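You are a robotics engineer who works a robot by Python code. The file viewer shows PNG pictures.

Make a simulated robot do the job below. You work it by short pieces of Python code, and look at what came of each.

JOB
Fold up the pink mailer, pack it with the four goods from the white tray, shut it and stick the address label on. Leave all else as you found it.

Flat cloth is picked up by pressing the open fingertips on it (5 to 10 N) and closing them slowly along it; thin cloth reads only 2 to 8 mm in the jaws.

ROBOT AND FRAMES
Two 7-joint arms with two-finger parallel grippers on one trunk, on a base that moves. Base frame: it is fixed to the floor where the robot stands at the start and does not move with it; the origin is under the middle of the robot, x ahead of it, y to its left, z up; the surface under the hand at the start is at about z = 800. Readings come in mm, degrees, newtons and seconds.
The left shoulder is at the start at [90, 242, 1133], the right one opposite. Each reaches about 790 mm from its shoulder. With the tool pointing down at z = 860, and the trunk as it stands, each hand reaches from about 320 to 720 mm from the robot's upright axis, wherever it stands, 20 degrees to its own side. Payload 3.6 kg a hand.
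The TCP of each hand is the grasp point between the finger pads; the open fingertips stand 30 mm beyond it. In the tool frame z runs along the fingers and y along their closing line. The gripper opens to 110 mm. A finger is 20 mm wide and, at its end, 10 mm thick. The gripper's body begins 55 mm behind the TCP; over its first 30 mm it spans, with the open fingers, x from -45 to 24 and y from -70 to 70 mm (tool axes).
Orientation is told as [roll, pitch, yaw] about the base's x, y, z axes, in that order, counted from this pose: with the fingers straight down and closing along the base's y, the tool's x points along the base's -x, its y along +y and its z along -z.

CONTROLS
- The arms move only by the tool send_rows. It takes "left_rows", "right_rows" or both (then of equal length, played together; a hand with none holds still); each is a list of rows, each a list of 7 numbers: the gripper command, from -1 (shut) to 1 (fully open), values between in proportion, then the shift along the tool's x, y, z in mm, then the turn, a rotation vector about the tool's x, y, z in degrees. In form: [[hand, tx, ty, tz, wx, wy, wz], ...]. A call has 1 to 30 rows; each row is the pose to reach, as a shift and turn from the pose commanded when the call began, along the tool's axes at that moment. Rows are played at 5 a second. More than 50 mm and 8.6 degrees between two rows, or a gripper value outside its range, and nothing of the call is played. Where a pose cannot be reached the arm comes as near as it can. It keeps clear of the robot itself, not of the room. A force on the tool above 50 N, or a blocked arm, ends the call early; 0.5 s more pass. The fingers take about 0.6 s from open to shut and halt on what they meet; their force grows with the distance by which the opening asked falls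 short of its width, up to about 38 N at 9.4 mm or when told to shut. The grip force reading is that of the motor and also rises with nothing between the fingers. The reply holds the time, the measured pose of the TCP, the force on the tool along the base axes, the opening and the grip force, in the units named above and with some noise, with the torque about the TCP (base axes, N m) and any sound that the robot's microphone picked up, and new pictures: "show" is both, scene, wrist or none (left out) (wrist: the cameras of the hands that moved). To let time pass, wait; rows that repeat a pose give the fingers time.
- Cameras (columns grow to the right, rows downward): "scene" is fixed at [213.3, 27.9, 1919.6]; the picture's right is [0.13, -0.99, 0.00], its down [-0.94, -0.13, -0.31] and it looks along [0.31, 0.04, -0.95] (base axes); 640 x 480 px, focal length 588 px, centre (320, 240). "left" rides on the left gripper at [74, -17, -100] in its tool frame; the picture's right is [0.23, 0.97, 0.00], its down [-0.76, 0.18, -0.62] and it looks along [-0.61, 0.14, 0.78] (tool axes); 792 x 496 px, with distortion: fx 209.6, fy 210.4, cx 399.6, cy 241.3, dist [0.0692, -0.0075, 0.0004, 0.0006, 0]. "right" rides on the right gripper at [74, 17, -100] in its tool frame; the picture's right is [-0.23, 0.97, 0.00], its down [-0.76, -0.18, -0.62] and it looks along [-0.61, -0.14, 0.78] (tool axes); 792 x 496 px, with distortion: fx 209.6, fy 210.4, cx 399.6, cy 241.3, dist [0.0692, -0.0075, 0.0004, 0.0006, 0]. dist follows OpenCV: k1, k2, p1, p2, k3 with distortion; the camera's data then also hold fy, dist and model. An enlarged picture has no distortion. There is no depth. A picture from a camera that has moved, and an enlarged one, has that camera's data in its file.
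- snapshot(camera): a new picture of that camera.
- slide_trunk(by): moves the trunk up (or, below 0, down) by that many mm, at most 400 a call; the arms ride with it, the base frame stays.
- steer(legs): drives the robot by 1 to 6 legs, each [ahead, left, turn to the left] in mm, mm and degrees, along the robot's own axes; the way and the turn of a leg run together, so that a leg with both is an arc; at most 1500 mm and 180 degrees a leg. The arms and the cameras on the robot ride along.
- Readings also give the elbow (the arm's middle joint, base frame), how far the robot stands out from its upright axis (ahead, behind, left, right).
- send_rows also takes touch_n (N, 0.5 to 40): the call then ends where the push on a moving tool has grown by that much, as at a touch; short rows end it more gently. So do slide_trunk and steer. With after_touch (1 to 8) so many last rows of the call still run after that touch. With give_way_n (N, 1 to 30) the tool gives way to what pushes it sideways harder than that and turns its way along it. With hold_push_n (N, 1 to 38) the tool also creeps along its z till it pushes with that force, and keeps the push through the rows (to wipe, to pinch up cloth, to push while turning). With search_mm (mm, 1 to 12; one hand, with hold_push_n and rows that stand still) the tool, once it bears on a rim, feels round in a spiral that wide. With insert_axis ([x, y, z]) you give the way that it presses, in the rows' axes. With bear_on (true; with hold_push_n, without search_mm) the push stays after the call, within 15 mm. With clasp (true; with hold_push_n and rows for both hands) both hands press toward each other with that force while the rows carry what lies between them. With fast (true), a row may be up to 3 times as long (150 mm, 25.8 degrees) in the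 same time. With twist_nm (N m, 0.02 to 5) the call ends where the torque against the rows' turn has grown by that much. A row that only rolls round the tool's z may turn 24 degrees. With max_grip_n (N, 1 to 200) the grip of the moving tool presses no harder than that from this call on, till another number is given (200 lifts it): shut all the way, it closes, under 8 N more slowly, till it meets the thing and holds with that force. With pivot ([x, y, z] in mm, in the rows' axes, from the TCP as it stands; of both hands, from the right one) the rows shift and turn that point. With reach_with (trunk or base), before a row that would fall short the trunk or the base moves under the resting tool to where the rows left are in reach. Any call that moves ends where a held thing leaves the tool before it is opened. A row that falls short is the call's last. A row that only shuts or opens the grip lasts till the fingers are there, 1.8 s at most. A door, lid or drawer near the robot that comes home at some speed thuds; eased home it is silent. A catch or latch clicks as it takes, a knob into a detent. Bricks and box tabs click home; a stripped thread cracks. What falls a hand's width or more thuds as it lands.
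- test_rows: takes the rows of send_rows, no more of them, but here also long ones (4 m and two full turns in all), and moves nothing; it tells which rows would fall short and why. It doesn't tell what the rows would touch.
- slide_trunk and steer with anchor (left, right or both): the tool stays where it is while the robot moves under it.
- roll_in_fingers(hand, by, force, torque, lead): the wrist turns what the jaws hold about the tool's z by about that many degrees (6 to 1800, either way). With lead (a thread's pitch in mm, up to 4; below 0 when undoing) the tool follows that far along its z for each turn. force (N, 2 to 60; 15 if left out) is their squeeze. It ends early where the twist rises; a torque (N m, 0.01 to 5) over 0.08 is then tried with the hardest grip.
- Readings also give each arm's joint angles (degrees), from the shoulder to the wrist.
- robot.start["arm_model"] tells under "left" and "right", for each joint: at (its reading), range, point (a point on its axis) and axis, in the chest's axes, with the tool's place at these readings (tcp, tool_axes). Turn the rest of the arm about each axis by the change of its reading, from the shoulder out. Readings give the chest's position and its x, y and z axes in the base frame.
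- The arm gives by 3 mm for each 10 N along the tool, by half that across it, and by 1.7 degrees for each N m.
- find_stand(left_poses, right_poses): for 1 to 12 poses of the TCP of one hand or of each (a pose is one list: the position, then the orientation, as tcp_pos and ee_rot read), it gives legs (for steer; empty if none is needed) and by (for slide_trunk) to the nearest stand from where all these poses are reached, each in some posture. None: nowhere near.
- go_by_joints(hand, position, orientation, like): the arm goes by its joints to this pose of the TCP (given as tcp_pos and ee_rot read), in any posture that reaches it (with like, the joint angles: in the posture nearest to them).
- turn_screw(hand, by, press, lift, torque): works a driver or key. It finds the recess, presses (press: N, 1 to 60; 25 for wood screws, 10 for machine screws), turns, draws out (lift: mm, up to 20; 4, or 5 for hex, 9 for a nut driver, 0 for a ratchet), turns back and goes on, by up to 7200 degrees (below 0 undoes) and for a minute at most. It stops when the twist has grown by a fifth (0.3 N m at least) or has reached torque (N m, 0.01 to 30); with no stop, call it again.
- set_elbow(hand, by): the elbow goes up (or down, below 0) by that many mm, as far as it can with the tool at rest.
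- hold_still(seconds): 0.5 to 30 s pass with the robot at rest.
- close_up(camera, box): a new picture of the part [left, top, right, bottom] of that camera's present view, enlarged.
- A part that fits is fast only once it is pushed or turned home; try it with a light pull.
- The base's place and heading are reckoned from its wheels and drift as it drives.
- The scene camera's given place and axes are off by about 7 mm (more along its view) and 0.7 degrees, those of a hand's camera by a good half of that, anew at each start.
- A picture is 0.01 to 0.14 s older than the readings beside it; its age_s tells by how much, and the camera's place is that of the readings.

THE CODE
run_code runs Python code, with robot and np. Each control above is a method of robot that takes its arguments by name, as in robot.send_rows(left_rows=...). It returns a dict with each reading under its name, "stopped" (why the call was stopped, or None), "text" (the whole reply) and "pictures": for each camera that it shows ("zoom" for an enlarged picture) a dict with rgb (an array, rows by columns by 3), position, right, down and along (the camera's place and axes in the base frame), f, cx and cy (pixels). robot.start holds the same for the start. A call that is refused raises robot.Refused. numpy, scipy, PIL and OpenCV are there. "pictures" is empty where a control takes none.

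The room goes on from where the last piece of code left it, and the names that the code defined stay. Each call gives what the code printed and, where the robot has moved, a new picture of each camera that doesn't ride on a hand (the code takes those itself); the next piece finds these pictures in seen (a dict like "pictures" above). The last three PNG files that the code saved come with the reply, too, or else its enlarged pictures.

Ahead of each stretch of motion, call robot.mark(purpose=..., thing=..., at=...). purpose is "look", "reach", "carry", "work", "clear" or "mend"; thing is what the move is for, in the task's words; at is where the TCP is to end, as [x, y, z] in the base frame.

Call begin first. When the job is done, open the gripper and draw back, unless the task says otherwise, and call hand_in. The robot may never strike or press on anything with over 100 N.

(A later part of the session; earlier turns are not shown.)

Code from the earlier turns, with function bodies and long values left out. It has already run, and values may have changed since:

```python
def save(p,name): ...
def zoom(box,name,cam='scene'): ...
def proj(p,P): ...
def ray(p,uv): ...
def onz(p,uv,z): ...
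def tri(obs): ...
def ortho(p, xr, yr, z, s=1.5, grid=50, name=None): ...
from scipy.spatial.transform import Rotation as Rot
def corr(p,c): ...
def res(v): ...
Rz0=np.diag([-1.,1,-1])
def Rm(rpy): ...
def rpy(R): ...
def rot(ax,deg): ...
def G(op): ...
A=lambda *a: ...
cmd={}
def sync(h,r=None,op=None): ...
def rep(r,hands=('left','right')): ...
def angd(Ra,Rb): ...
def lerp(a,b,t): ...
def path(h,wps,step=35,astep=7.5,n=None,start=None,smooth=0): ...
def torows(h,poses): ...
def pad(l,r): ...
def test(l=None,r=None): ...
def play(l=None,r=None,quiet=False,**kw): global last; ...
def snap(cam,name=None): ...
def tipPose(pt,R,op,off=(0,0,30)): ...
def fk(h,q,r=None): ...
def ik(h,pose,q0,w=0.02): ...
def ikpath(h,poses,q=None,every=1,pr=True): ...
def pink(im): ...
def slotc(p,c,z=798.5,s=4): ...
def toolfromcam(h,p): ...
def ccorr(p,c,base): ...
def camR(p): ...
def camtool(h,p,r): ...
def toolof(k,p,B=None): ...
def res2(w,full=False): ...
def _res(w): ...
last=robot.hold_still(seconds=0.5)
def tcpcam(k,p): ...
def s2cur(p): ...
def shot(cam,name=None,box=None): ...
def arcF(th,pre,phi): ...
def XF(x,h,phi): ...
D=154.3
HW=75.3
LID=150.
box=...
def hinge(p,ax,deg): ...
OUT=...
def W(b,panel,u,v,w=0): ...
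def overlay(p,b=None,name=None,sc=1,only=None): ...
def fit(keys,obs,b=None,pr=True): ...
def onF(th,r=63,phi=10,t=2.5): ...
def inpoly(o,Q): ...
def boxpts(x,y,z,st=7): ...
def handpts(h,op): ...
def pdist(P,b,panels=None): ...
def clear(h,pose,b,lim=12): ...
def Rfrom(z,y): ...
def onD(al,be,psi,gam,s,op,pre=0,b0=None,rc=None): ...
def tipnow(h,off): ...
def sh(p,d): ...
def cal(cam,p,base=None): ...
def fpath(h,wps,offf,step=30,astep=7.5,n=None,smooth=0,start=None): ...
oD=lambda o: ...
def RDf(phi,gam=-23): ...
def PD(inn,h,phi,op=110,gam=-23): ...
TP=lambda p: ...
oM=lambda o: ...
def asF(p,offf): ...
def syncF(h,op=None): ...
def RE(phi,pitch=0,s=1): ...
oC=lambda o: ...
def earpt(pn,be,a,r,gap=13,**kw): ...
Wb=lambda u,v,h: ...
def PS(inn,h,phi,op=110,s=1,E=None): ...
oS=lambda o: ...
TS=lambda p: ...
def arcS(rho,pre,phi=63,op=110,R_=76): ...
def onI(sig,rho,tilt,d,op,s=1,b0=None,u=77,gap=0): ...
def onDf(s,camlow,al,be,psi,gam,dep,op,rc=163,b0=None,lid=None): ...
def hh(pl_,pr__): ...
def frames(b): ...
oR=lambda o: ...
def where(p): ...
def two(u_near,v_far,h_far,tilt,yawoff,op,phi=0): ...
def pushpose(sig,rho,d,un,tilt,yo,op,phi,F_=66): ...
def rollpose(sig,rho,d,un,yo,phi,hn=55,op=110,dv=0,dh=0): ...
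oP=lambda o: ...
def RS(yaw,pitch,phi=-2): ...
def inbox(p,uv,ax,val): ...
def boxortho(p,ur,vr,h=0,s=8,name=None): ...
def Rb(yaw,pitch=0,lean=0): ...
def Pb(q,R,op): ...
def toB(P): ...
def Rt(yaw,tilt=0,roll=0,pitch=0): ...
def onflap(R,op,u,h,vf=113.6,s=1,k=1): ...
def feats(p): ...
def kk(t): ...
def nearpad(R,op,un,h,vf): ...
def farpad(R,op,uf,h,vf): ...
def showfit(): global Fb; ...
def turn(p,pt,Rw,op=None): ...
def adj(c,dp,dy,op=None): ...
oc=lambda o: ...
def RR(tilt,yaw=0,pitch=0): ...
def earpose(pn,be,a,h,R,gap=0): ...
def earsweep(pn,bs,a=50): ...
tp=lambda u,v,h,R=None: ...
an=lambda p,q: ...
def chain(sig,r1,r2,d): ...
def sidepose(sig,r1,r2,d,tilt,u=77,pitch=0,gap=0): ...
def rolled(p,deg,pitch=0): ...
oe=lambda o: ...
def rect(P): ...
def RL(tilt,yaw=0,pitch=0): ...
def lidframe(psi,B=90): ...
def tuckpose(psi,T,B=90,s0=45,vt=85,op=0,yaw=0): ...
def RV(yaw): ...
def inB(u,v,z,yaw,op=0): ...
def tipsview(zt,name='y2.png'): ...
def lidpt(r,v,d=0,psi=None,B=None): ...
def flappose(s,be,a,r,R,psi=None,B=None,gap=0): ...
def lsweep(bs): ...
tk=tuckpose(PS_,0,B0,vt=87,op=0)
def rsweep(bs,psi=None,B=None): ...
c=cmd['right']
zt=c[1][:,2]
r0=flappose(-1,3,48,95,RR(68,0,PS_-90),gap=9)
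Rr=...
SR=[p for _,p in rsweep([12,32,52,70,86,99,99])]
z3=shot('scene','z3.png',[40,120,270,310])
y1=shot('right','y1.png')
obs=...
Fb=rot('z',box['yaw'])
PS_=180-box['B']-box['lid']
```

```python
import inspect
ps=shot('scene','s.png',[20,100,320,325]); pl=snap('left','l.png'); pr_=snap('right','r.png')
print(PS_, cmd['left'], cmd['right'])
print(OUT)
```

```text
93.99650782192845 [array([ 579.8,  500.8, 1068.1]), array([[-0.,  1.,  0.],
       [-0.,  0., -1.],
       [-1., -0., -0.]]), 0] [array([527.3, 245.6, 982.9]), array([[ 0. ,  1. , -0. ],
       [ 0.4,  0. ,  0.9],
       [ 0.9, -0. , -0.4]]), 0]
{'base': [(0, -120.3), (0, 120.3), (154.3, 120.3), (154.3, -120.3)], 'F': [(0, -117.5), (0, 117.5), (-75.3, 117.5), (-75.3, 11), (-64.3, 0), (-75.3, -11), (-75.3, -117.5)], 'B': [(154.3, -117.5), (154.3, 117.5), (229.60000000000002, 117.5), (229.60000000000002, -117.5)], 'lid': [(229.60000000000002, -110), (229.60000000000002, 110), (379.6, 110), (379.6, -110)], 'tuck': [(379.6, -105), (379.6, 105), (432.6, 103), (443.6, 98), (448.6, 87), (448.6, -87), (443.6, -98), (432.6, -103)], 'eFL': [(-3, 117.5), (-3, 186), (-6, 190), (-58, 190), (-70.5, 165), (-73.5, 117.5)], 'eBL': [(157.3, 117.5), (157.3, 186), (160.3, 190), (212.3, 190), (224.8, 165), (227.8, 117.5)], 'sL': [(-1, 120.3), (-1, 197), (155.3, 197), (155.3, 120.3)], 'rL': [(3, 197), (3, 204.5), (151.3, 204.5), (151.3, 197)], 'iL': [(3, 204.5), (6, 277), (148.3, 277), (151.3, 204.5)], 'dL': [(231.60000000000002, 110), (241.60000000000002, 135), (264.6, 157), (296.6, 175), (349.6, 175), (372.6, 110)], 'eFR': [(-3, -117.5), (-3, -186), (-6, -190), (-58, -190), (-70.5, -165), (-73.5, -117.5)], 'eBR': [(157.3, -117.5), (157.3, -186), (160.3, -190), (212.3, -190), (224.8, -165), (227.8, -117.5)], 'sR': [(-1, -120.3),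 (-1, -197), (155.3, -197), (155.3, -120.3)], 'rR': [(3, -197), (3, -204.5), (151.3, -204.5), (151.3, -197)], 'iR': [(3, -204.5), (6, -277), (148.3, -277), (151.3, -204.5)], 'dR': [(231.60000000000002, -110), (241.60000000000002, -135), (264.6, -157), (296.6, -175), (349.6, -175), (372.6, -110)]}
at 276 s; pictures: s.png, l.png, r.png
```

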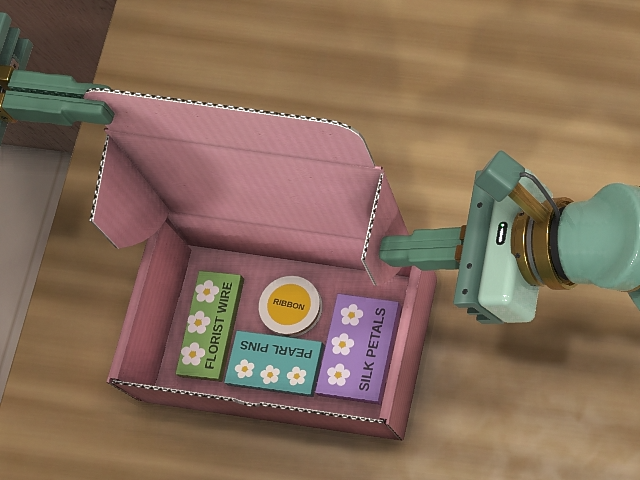

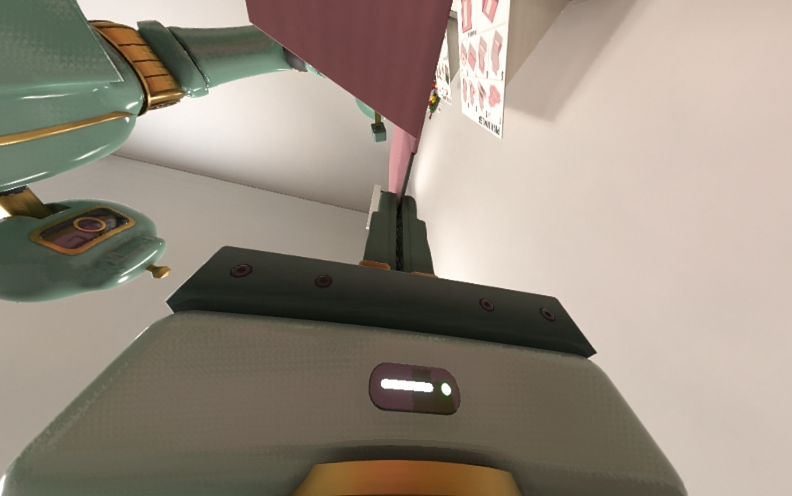

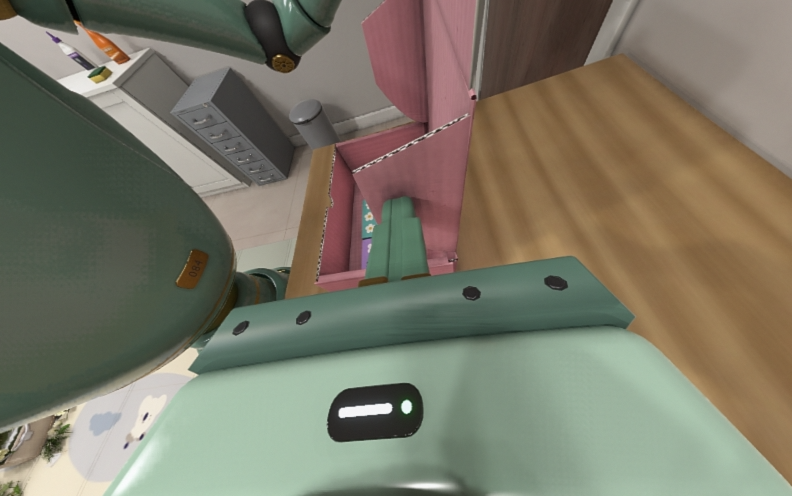

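```python
r=robot.snapshot(camera='scene'); print([k for k in r.keys()]); 
rep(last)
print(last['text'])
pz=shot('scene',None,[40,120,270,310]); save(pz,'z.png'); overlay(pz,box,'o.png')
```

```text
['stopped', 'text', 'taken', 'pictures']
t 276.0 stopped: None
  left [ 578.   500.9 1069.5] [-92.6 -87.8   3.3] F [-1.7  0.8  3. ] T [0.06, 0.08, -0.55] op 2.1 gf 38.3 J [ 54  32 -18  85 152 -92 -32] el [293 735 962]
  right [527.5 244.5 976.1] [ -5.5  67.7 -94.1] F [ 1.8 -2.2  0.1] T [-0.01, 0.0, -0.06] op 0.0 gf 29.9 J [ 71  48 -63 100 -70  61 -77] el [ 296 -122 1033]
clock: 276.0
left_tcp_pos: [578.0, 500.9, 1069.5]
left_ee_rot: [-92.6, -87.8, 3.3]
left_ft_force: [-1.7, 0.8, 3.0]
left_ft_torque: [0.06, 0.08, -0.55]
left_opening: 2.1
left_grasp_force: 38.3
left_joint angles: [54.2, 32.4, -17.8, 84.7, 152.1, -92.5, -32.4]
left_elbow: [293.4, 735.4, 962.0]
right_tcp_pos: [527.5, 244.5, 976.1]
right_ee_rot: [-5.5, 67.7, -94.1]
right_ft_force: [1.8, -2.2, 0.1]
right_ft_torque: [-0.01, 0.0, -0.06]
right_opening: 0.0
right_grasp_force: 29.9
right_joint angles: [70.6, 47.7, -63.1, 100.3, -70.5, 61.2, -77.2]
right_elbow: [295.8, -121.8, 1033.2]
left joints allow a turn about the tool's z of: [190.0, -220.0]
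right joints allow a turn about the tool's z of: [310.0, -90.0]
trunk travel left (down, up): [-255.0, 508.0]
robot x, y, heading: [2.2, 332.6, 0.4]
stands out: [635.0, 270.0, 472.0, 531.0]
chest position: [93.4, 333.6, 1142.1]
chest axes: [[0.9774, 0.0008, -0.2116], [-0.0009, 1.0, 0.0], [0.2116, 0.0002, 0.9774]]
stops so far: 2, the hardest at 65 N
at 276 s; pictures: z.png, o.png
```

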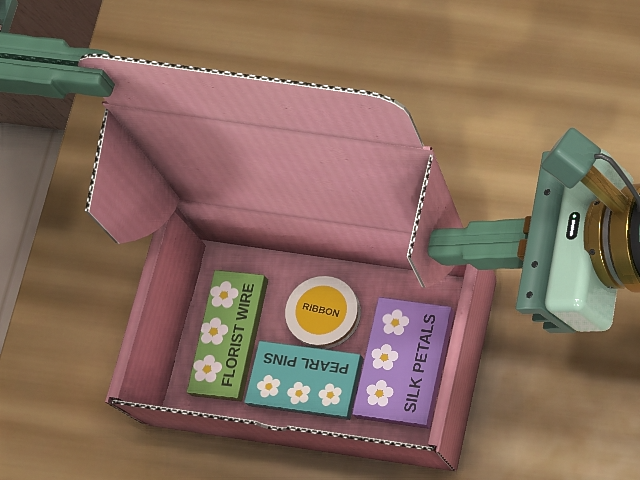

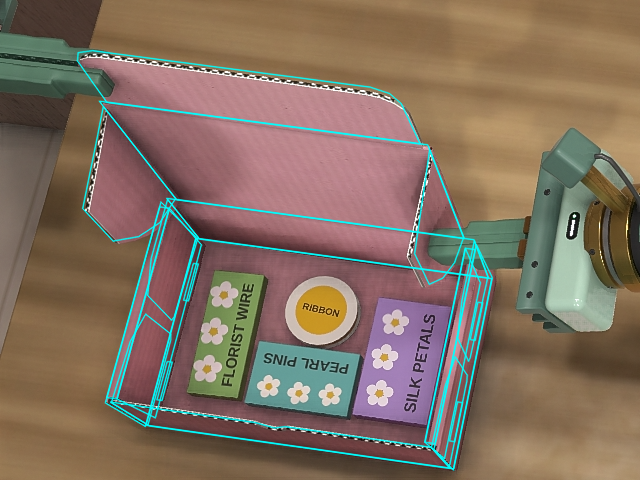

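```python
Fb=rot('z',box['yaw'])
sync('left',op=0); sync('right',op=0)
OFF=Fb@A(1.5,0,0)
def TP(psi,T,B=88,op=0,vt=85,off=None):
    p=tuckpose(psi,T,B,45,vt,op); p[0]=p[0]+(OFF if off is None else off); return p
def RP(psi,B=88,be=98):
    p=rsweep([be],psi,B)[0][1]; p[0]=p[0]+OFF; return p
print('now',cmd['left'][0],TP(92.5,0,86.2)[0],angd(cmd['left'][1],TP(92.5,0,86.2)[1]))
print('now',cmd['right'][0],RP(92.5,86.2,93)[0],angd(cmd['right'][1],RP(92.5,86.2,93)[1]))
key=np.array([(92.5,0,86.2,93),(90,25,86.8,96),(85,48,87.5,98),(78,60,88,98),(72,68,88,98)])
def interp(key,n):
    c=np.r_[0,np.cumsum(abs(np.diff(key[:,0]))*1.3+abs(np.diff(key[:,1])))]
    s=np.linspace(0,c[-1],n+1)[1:]
    return np.array([np.interp(s,c,key[:,k]) for k in range(key.shape[1])]).T
K=interp(key,16)
Lp=[TP(a,b,c) for a,b,c,d in K]; Rp=[RP(a,c,d) for a,b,c,d in K]
# blend from the present poses
def blend(h,P,nom,k=4):
    dp=cmd[h][0]-nom[0]; dR=Rot.from_matrix(cmd[h][1]@nom[1].T).as_rotvec()
    return [[p+dp*max(0,1-(i+1)/k),Rot.from_rotvec(dR*max(0,1-(i+1)/k)).as_matrix()@R,o] for i,(p,R,o) in enumerate(P)]
Lp=blend('left',Lp,TP(92.5,0,86.2)); Rp=blend('right',Rp,RP(92.5,86.2,93))
print(np.round([p[0] for p in Lp[::3]]),np.round([p[0] for p in Rp[::3]]))
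t=test(Lp,Rp)
```

```text
now [ 578.   500.9 1069.5] [ 577.8  500.9 1069.3] 1.0871005535687723
now [527.5 244.5 976.1] [515.9 244.5 983.5] 1.4148882802419585
[[ 572.  501. 1069.]
 [ 554.  501. 1067.]
 [ 535.  501. 1060.]
 [ 517.  501. 1050.]
 [ 495.  501. 1037.]
 [ 476.  501. 1020.]] [[523. 245. 977.]
 [511. 247. 982.]
 [506. 248. 979.]
 [500. 249. 975.]
 [489. 249. 968.]
 [479. 249. 959.]]
every row is in reach
at 276 s; pictures: scene
```

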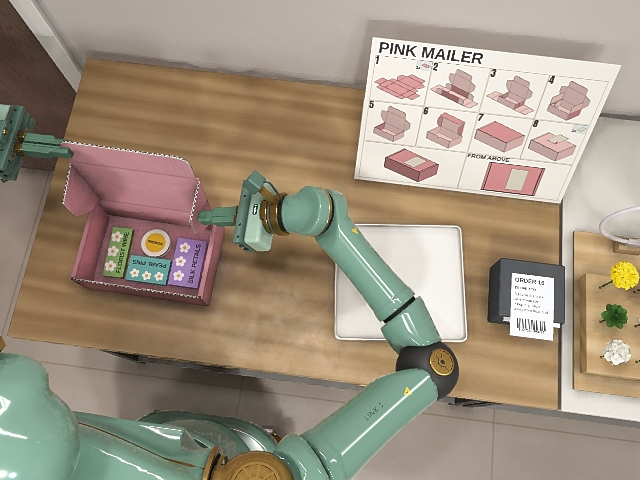

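```python
def RP(psi,B=88,be=98,a=35,r=88):
    p=flappose(-1,be,a,r,Fb@rot('y',psi-90+1e-9)@rot('x',68)@rot('z',-90)@Rz0,psi,B); p[0]=p[0]+OFF; return p
print('now',cmd['right'][0],RP(92.5,86.2,93)[0])
Rp=blend('right',[RP(a,c,d) for a,b,c,d in K],RP(92.5,86.2,93))
robot.mark(purpose='work',thing='lid and tuck of the pink mailer',at=[float(x) for x in Lp[-1][0]])
r=play(Lp[:8],Rp[:8])
if not r['stopped'] and max(np.linalg.norm(r[h+'_ft_force']) for h in('left','right'))<14: r=play(Lp[8:],Rp[8:])
pz=shot('scene','z.png',[20,120,270,310]); pl=snap('left','l.png'); pr_=snap('right','r.png')
```

```text
now [527.5 244.5 976.1] [528.6 243.7 975.9]
left joints allow a turn about the tool's z of: [150.0, -260.0] | right joints allow a turn about the tool's z of: [310.0, -90.0] | stops so far: 2, the hardest at 65 N
t 278.1 stopped: None
  left [ 530.3  503.  1058.2] [  90.4  -46.6 -179.9] F [-2.3  2.9  6.4] T [-0.13, 0.16, -0.29] op 1.7 gf 38.0 J [ 42  27  -4  98 147 -99 -68] el [259 710 916]
  right [516.6 245.6 973.4] [  8.1  68.  -82.8] F [ 2.1 -1.9  0.3] T [-0.03, 0.02, -0.08] op 0.0 gf 30.0 J [ 68  50 -62 105 -72  55 -77] el [ 283 -130 1027]
left joints allow a turn about the tool's z of: [110.0, -310.0] | right joints allow a turn about the tool's z of: [340.0, -80.0] | stops so far: 2, the hardest at 65 N
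t 280.2 stopped: None
  left [ 475.8  499.  1020.6] [  90.2   -3.2 -179.3] F [-2.4  4.8  8.4] T [-0.14, -0.21, -0.24] op 1.7 gf 38.5 J [  30   18    7  109  145 -110 -103] el [214 676 869]
  right [491.6 246.8 957.5] [ 41.1  62.  -52.7] F [ 1.  -1.8  0.7] T [0.0, -0.03, -0.06] op 0.0 gf 29.6 J [ 61  54 -61 114 -77  44 -83] el [ 256 -148 1019]
at 280 s; pictures: scene, z.png, l.png, r.png
```

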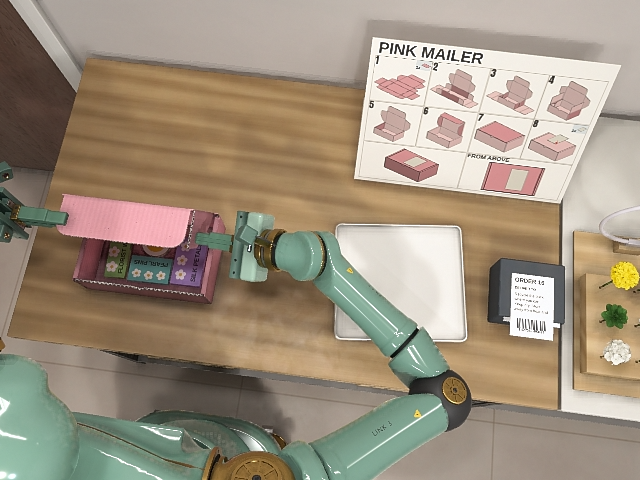

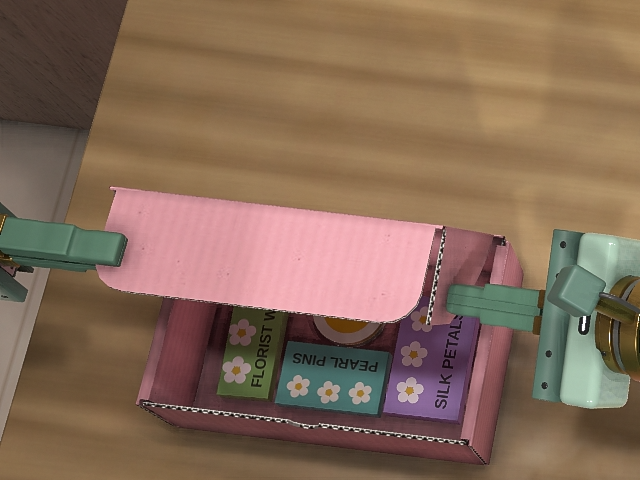

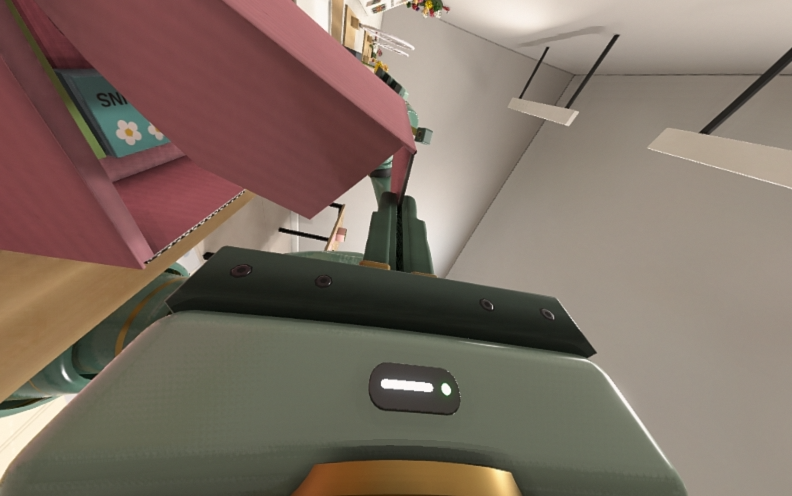

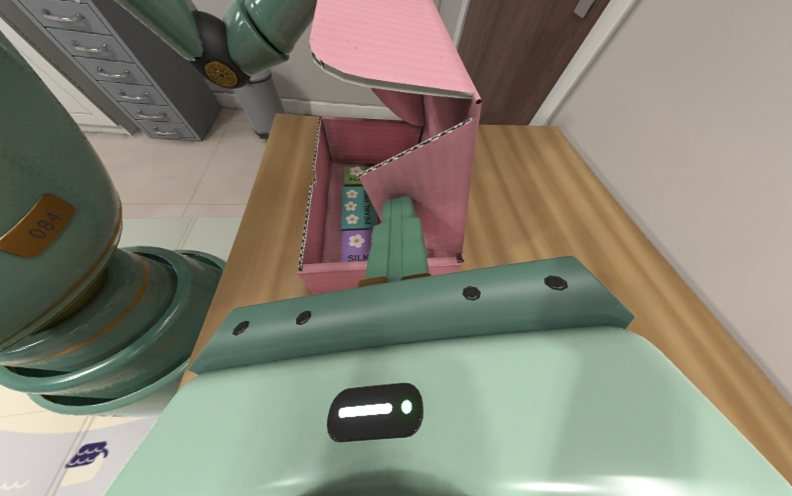

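```python
b2=dict(box); b2.update(B=88,lid=20,tuck=68,dR=98)
pz=shot('scene',None,[40,170,240,320]); save(pz,'z.png'); overlay(pz,b2,'o.png',only=['base','F','B','lid','tuck','dL','dR','rL','rR'])
plz=shot('left','lz.png',[0,0,440,280])
print(toB(tipnow('left',A(0,0,31))),toB(tipnow('right',A(0,0,31))))
```

```text
[ 67.9  82.5 220. ] [  88.2 -109.8  145.8]
at 280 s; pictures: z.png, o.png, lz.png
```

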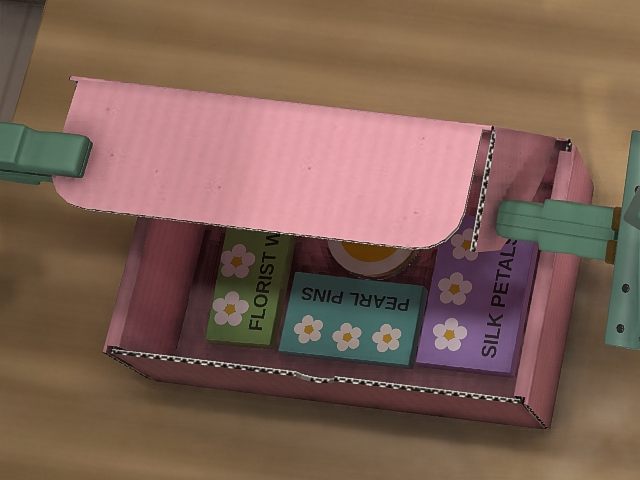

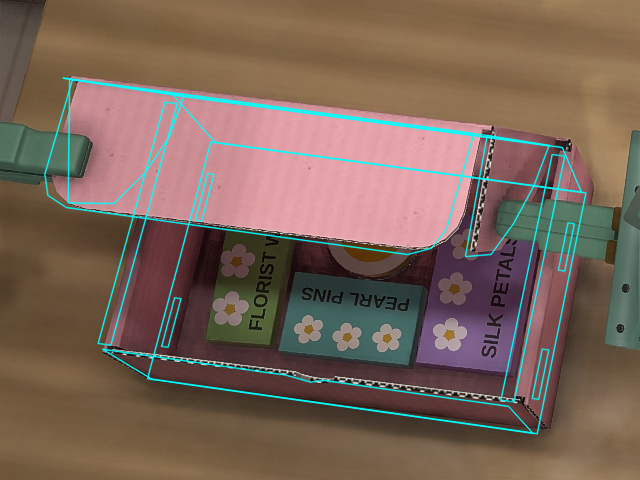

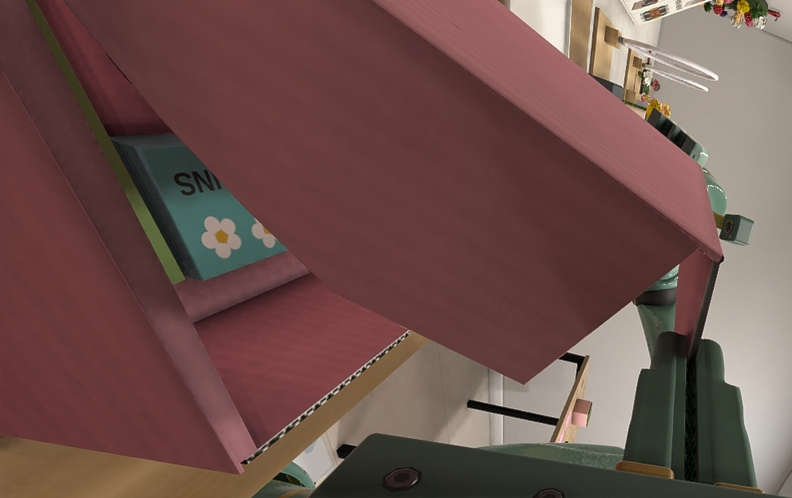

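```python
obs=[(pz,(108,350),'F',-75.3,117.5),(pz,(523,400),'F',-75.3,-117.5),(pz,(549,429),'base',-1,-122.3,-1.35),(pz,(155,381),'base',-1,122.3,-1.35),
(pz,(71,78),'lid',379.6,110),(pz,(491,129),'lid',379.6,-110),(pz,(570,144),'B',229.6,-117.5),(pz,(130,213),'tuck',(448.6,87),(448.6,-87)),(pz,(380,246),'tuck',(448.6,87),(448.6,-87))]
fit(['x','y','yaw','B','lid','tuck'],obs,b2)
overlay(pz,b2,'o.png',only=['base','F','B','lid','tuck','dL','dR','rL','rR'])
overlay(plz,b2,'o2.png',only=['F','B','lid','tuck','dL','rL','iL','sL'])
prz=shot('right',None,[270,0,530,300]);overlay(prz,b2,'o3.png',only=['F','B','lid','tuck','dL','dR','rL','rR'])
```

```text
{'x': 410.3, 'y': 380.5, 'yaw': 0.5, 'B': 89.1, 'lid': 18.4, 'tuck': 68.9} max res 2.1
at 280 s; pictures: o.png, o2.png, o3.png
```

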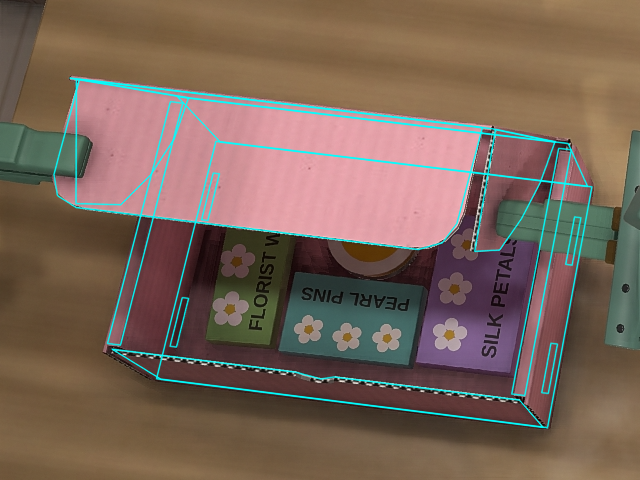

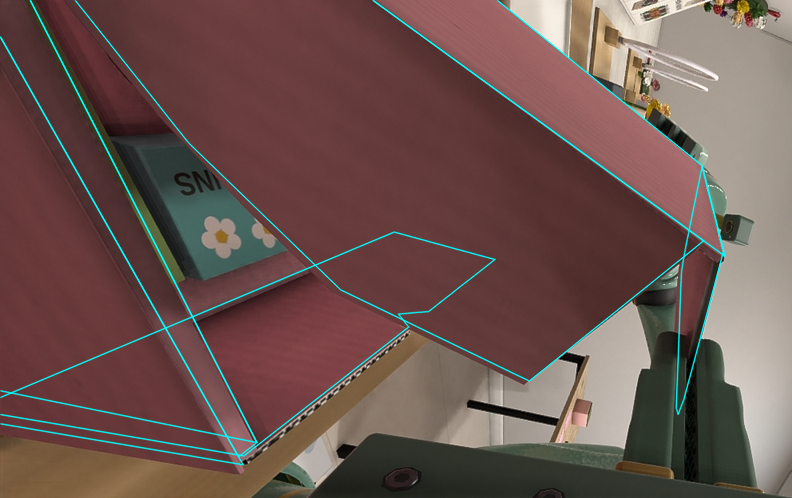

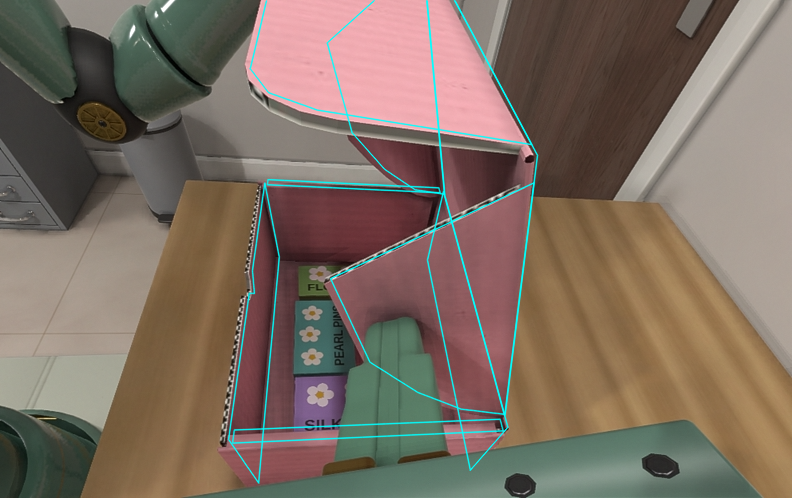

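```python
box.update(b2); Fb=rot('z',box['yaw'])
OFF=A(0,0,0)
ps0=180-box['B']-box['lid']; 
nL=TP(ps0,68.9,89.1); nR=RP(ps0,89.1,98)
print(ps0,cmd['left'][0],last['left_tcp_pos'],nL[0],angd(cmd['left'][1],nL[1])); print(cmd['right'][0],last['right_tcp_pos'],nR[0])
dL=cmd['left'][0]-nL[0]; dR=cmd['right'][0]-nR[0]; print(dL,dR)
dL[0]=0;dL[2]=0.5; 
key=np.array([(ps0,68.9,89.1,98),(66,73,89,98),(57,82,88.5,98)])
K=interp(key,10)
def sh_(p,d): return [p[0]+d,p[1],p[2]]
Lp=[sh_(TP(a,b,c),dL) for a,b,c,d in K]; Rp=[sh_(RP(a,c,d),dR) for a,b,c,d in K]
Lp=blend('left',Lp,sh_(nL,dL),3); Rp=blend('right',Rp,sh_(nR,dR),3)
robot.mark(purpose='work',thing='lid of the pink mailer',at=[float(x) for x in Lp[-1][0]])
r=play(Lp,Rp,touch_n=7)
pz=shot('scene','z.png',[40,170,240,320]); pl=snap('left','l.png'); pr_=snap('right','r.png')
```

```text
72.41210570664762 [ 475.7  501.5 1020.4] [475.8, 499.0, 1020.6] [ 474.5  497.1 1020.4] 1.0055829088098058
[493.4 247.  955.9] [491.6, 246.8, 957.5] [495.7 242.9 956.5]
[1.2 4.4 0. ] [-2.3  4.1 -0.6]
left joints allow a turn about the tool's z of: [70.0, -350.0] | right joints allow a turn about the tool's z of: [360.0, -70.0] | stops so far: 2, the hardest at 65 N
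t 282.7 stopped: None
  left [444.2 497.  981.5] [  90.2   25.5 -178.6] F [-3.2  2.6  5.4] T [-0.06, -0.07, -0.06] op 1.7 gf 38.2 J [  22   10   14  113  146 -121 -129] el [173 636 843]
  right [474.3 246.  936.9] [ 59.8  51.1 -36.3] F [ 0.4 -0.8 -1.5] T [-0.08, -0.01, -0.02] op 0.0 gf 29.3 J [ 54  56 -60 119 -80  34 -94] el [ 233 -150 1006]
at 283 s; pictures: scene, z.png, l.png, r.png
```

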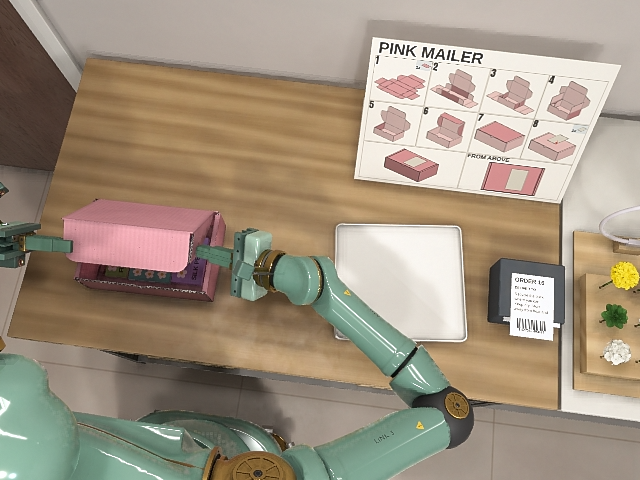

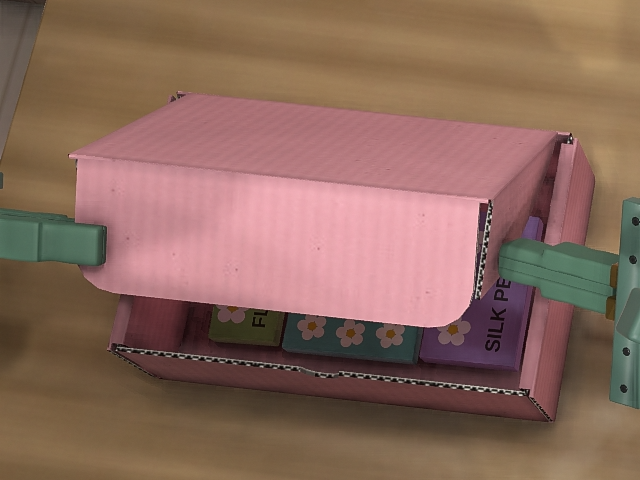

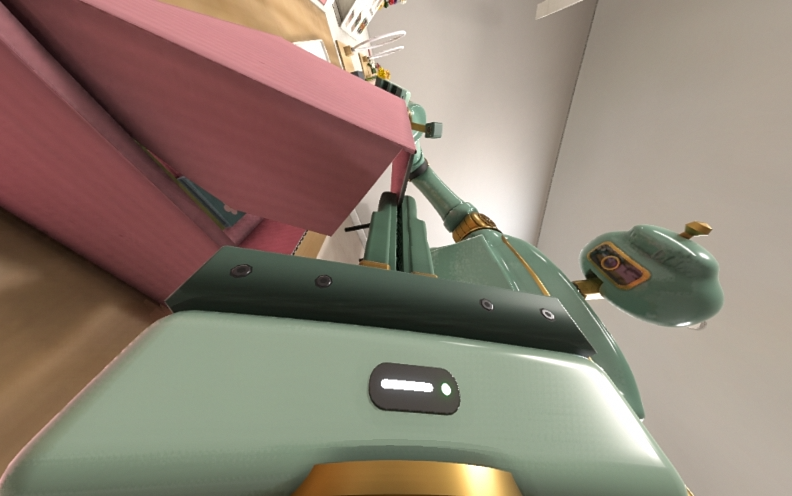

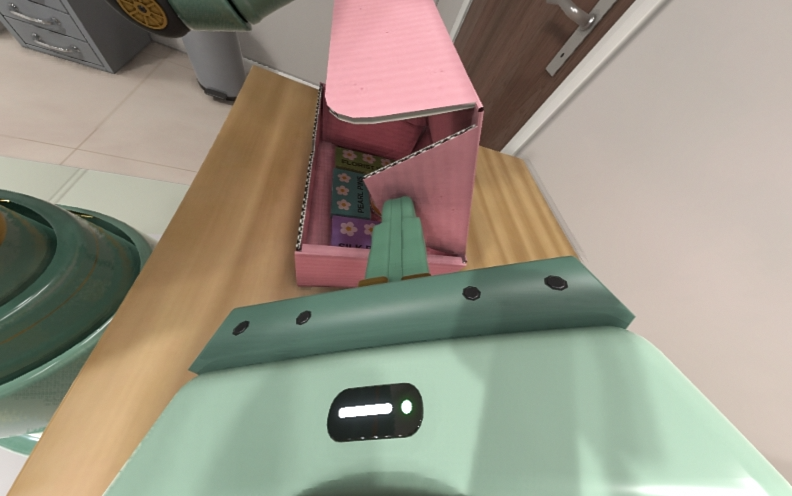

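```python
b2=dict(box); b2.update(B=88.5,lid=34.5,tuck=82)
obs=[(pz,(113,347),'F',-75.3,117.5),(pz,(528,391),'F',-75.3,-117.5),(pz,(554,421),'base',-1,-122.3,-1.35),(pz,(162,379),'base',-1,122.3,-1.35),
(pz,(70,156),'lid',379.6,110),(pz,(490,200),'lid',379.6,-110),(pz,(571,135),'B',229.6,-117.5),(pz,(176,93),'B',229.6,117.5),(pz,(130,295),'tuck',(448.6,87),(448.6,-87)),(pz,(400,324),'tuck',(448.6,87),(448.6,-87))]
fit(['x','y','yaw','B','lid','tuck'],obs,b2)
plz=shot('left','lz.png',[0,0,300,260]); prz=shot('right','rz.png',[340,130,520,300]); overlay(pz,b2,'o.png',only=['base','F','B','lid','tuck','dL','dR','rL','rR'])
```

```text
{'x': 414.0, 'y': 378.1, 'yaw': 1.5, 'B': 88.9, 'lid': 34.8, 'tuck': 79.3} max res 2.1
at 283 s; pictures: lz.png, rz.png, o.png
```

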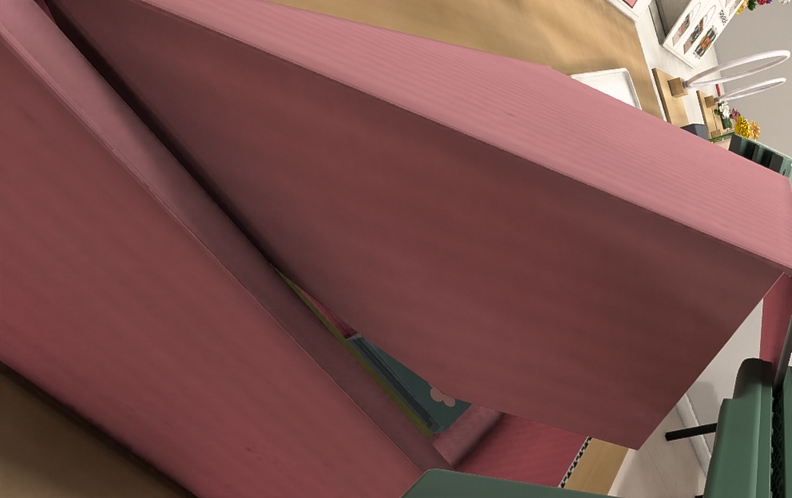

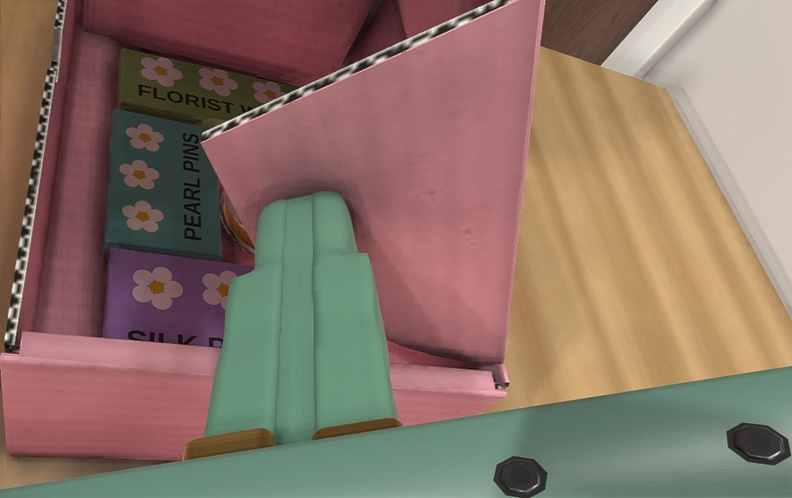

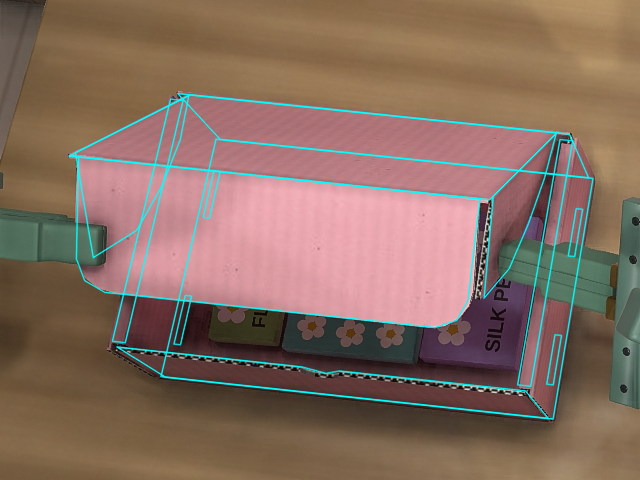

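```python
box.update(b2); Fb=rot('z',box['yaw'])
ps0=180-box['B']-box['lid']
def Lstate():
    "lid angle etc. as the left hand has it: tuck direction and pinch point in box coordinates"
    R=Rm(last['left_ee_rot']); x=Fb.T@R[:,0]
    return toB(tipnow('left',A(0,0,31))), np.degrees(np.arctan2(x[2],x[0]))
print(ps0,Lstate())
Tc=82+(ps0-57)   # hand's tuck angle for the fitted lid angle
nL=TP(ps0,Tc,88.9); nR=RP(ps0,88.9,98)
print(cmd['left'][0],last['left_tcp_pos'],nL[0],angd(cmd['left'][1],nL[1])); print(cmd['right'][0],last['right_tcp_pos'],nR[0])
dL=cmd['left'][0]-nL[0]; dR=cmd['right'][0]-nR[0]; print(dL,dR, np.array(last['left_tcp_pos'])-nL[0])
key=np.array([(ps0,Tc,88.9,98),(47,89,88.9,98),(31,101,88.9,98)])
K=interp(key,12); print(K[:,:2].round(1).T)
```

```text
56.24936611454637 (array([ 33.2,  87. , 180.9]), np.float64(25.500052923341475))
[443.  501.2 981.9] [444.2, 497.0, 981.5] [442.5 494.9 980.3] 0.9829144296823789
[475.  246.8 934. ] [474.3, 246.0, 936.9] [482.  241.5 933.4]
[0.5 6.3 1.6] [-7.   5.3  0.6] [1.7 2.1 1.2]
[[ 54.2  52.2  50.1  48.1  46.   43.8  41.7  39.5  37.4  35.3  33.1  31. ]
 [ 83.   84.7  86.4  88.1  89.8  91.4  93.   94.6  96.2  97.8  99.4 101. ]]
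at 283 s; pictures: none, as the robot has not moved
```

```python
syncF('left',op=0); sync('right',op=0)
dL=A(1.5,1.5,0); dR=cmd['right'][0]-nR[0]
Lp=blend('left',[sh_(TP(a,b,c),dL) for a,b,c,d in K],sh_(nL,dL),4)
Rp=blend('right',[sh_(RP(a,c,d),dR) for a,b,c,d in K[:4]],sh_(nR,dR),4)
e=Rp[-1]; away=[e[0]+Fb@A(-8,-28,10),e[1],0]
Rp+=path('right',[away],n=6,start=e); Rp+=[Rp[-1]]*2
t=test(Lp,Rp)
if 'every row' in t['text']:
    robot.mark(purpose='work',thing='lid and tuck of the pink mailer',at=[float(x) for x in Lp[-1][0]])
    r=play(Lp,Rp,touch_n=8)
    pz=shot('scene','z.png',[40,170,240,320]); pl=snap('left','l.png'); pr_=snap('right','r.png'); print(Lstate())
```

```text
every row is in reach
left joints allow a turn about the tool's z of: [10.0, -360.0] | right joints allow a turn about the tool's z of: [360.0, -60.0] | stops so far: 2, the hardest at 65 N
t 286.2 stopped: None
  left [423.8 498.8 908.2] [  90.2   69.7 -178. ] F [-0.5 -0.7  0.4] T [-0.31, 0.17, -0.01] op 1.7 gf 37.9 J [  16   -1   22  109  150 -141 -171] el [145 581 828]
  right [460.6 218.3 932.4] [ 67.8  43.6 -29.2] F [-0.5  0.7  0.1] T [0.01, 0.02, 0.03] op 0.0 gf 28.9 J [  46   61  -54  122  -70   32 -113] el [ 200 -171 1006]
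(array([ 13.2,  89.3, 107.5]), np.float64(69.70064086129143))
at 286 s; pictures: scene, z.png, l.png, r.png
```

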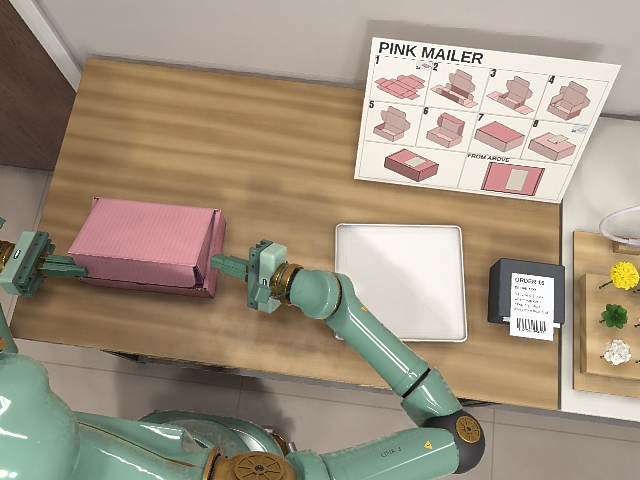

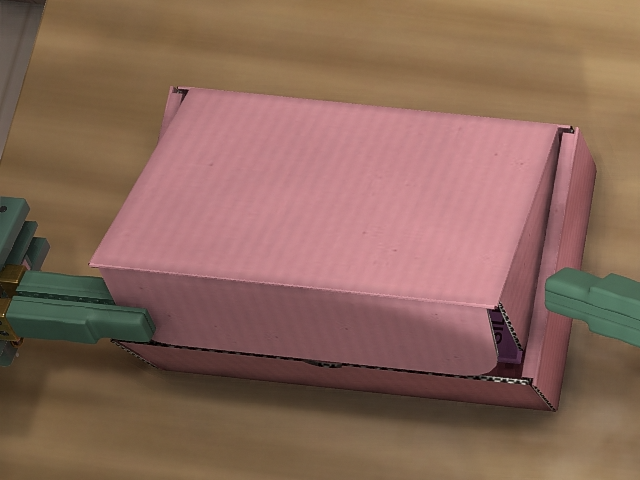

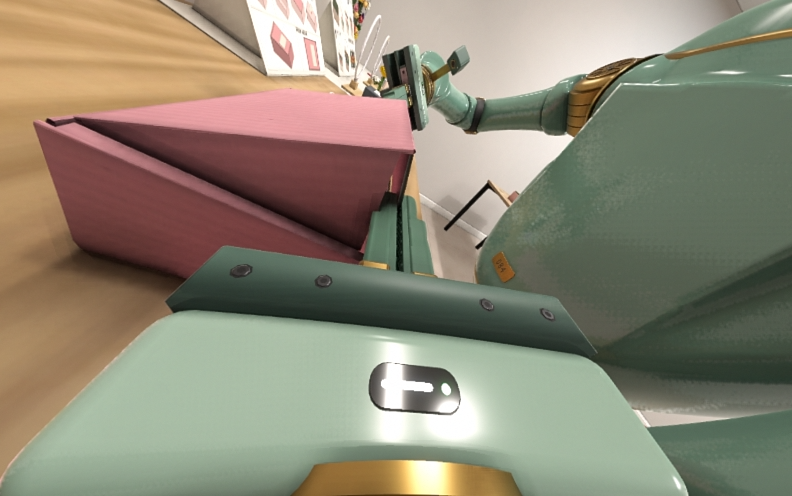

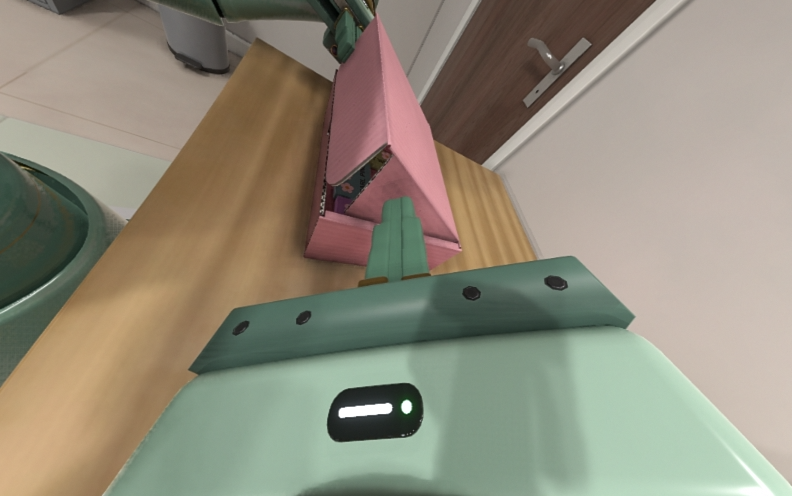

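```python
b2=dict(box); b2.update(B=88.5,lid=60,tuck=99,dR=90)
obs=[(pz,(116,341),'F',-75.3,117.5),(pz,(529,381),'F',-75.3,-117.5),(pz,(556,411),'base',-1,-122.3,-1.35),(pz,(164,369),'base',-1,122.3,-1.35),
(pz,(90,265),'lid',379.6,110),(pz,(499,307),'lid',379.6,-110),(pz,(573,128),'B',229.6,-117.5),(pz,(176,89),'B',229.6,117.5),(pz,(170,346),'tuck',(448.6,87),(448.6,-87)),(pz,(440,373),'tuck',(448.6,87),(448.6,-87))]
fit(['x','y','yaw','B','lid','tuck'],obs,b2)
plz=shot('left','lz.png',[300,130,460,280]); prz=shot('right','rz.png',[270,110,430,250]); pz2=shot('scene','z2.png',[170,260,230,305])
```

```text
{'x': 419.5, 'y': 377.8, 'yaw': 1.8, 'B': 90.3, 'lid': 60.4, 'tuck': 97.4} max res 1.9
at 286 s; pictures: lz.png, rz.png, z2.png
```

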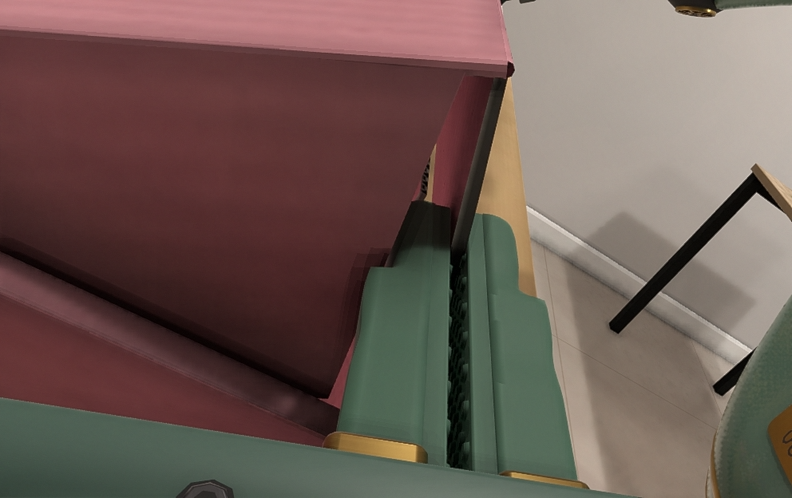

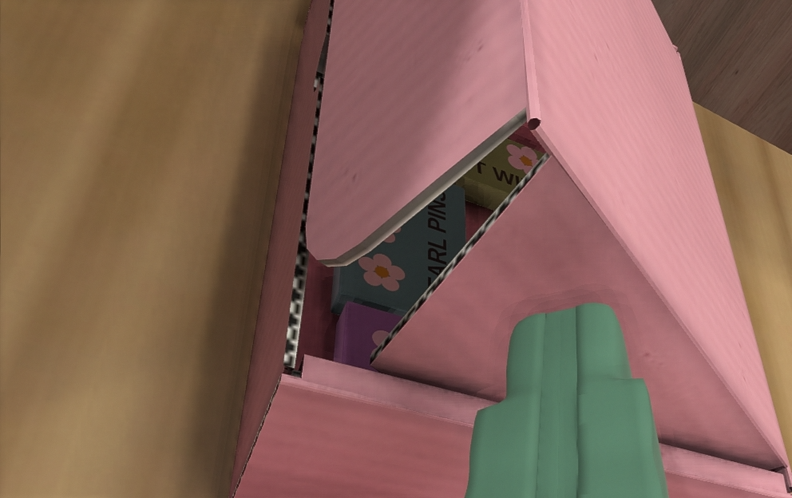

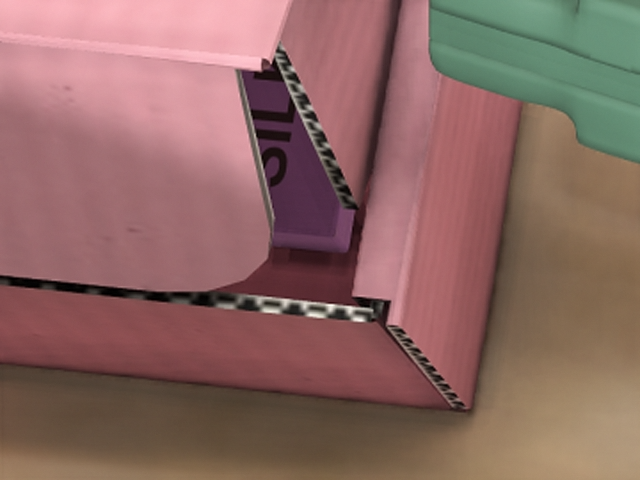

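```python
box.update(b2); Fb=rot('z',box['yaw'])
prz=shot('right','rz.png',[300,150,370,220]); pz2=shot('scene','z2.png',[60,255,140,300]); pz3=shot('scene','z3.png',[120,260,200,305])
for p in (prz,pz2): print(toB(p['position']))
print(toB(snap('left')['position']))
fr=frames(box)
for pn,q in(('tuck',(448.6,0,0)),('tuck',(379.6,0,0)),('F',(-75.3,50,0)),('lid',(229.6,0,0))): print(pn,toB((fr[pn]@A(*q,1))[:3]))
```

```text
[ -25.2 -228.1  220.3]
[-213.5 -345.6 1116.9]
[ 49.3 219.6 171.3]
tuck [-2.6 -0.  84.8]
tuck [ 23.2   0.  148.8]
F [ 0.3 50.  75.3]
lid [154.    0.   75.3]
at 286 s; pictures: rz.png, z2.png, z3.png
```

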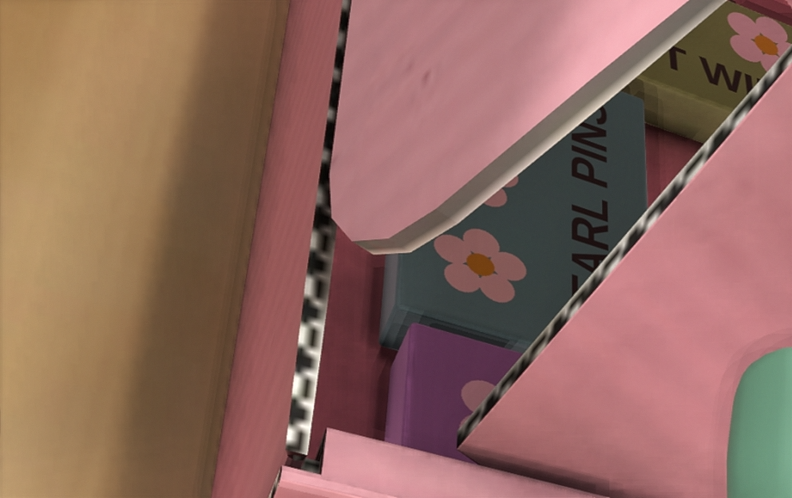

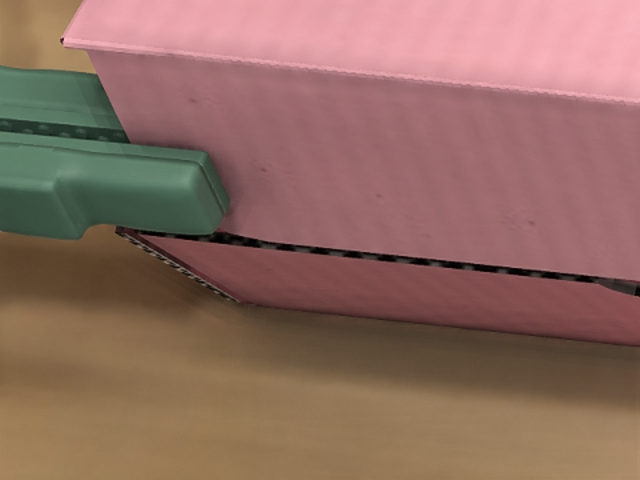

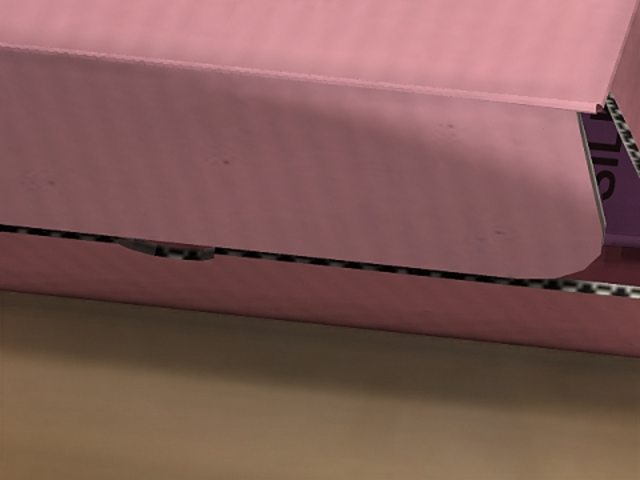

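```python
def Lmove(p,dT,dpsi,du=0,b=None):
    "left pose after folding the tuck by dT more, closing the lid by dpsi more, shifting back by du"
    fr=frames(b or box); cre=(fr['tuck']@A(379.6,0,0,1))[:3]; hin=(fr['lid']@A(229.6,0,0,1))[:3]
    Ry=lambda a:Fb@rot('y',-a+1e-9)@Fb.T
    q=turn(turn(p,cre,Ry(dT)),hin,Ry(dpsi)); q[0]=q[0]+Fb@A(du,0,0); return q
syncF('left',op=0)
Lp=[Lmove(cmd['left'],3.5*s,2*s,1*s) for s in(.25,.5,.75,1,1)]
print(cmd['left'][0],Lp[-1][0]); t=test(Lp)
if 'every row' in t['text']:
    robot.mark(purpose='work',thing='tuck of the pink mailer',at=[float(x) for x in Lp[-1][0]])
    r=play(Lp,touch_n=8)
    pz=shot('scene','z.png',[40,170,240,320]); plz=shot('left','lz.png',[300,130,460,280]); prz=shot('right','rz.png',[300,150,370,220]); print(Lstate())
```

```text
[423.9 499.  908.1] [426.5 499.1 902.3]
every row is in reach
left joints allow a turn about the tool's z of: [10.0, -360.0] | stops so far: 2, the hardest at 65 N
t 287.5 stopped: None
  left [427.2 497.1 903.8] [  90.3   74.8 -178.2] F [-0.1  0.   0.4] T [-0.14, 0.18, -0.06] op 1.7 gf 37.8 J [  17   -3   24  107  153 -147 -173] el [150 570 832]
  right [460.6 218.3 932.5] [ 67.8  43.6 -29.2] F [0.  0.3 0.3] T [-0.01, -0.02, 0.01] op 0.0 gf 29.7 J [  45   61  -54  122  -70   32 -113] el [ 200 -171 1006]
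(array([ 11.4,  88. , 103.1]), np.float64(74.8000005112003))
at 288 s; pictures: scene, z.png, lz.png, rz.png
```

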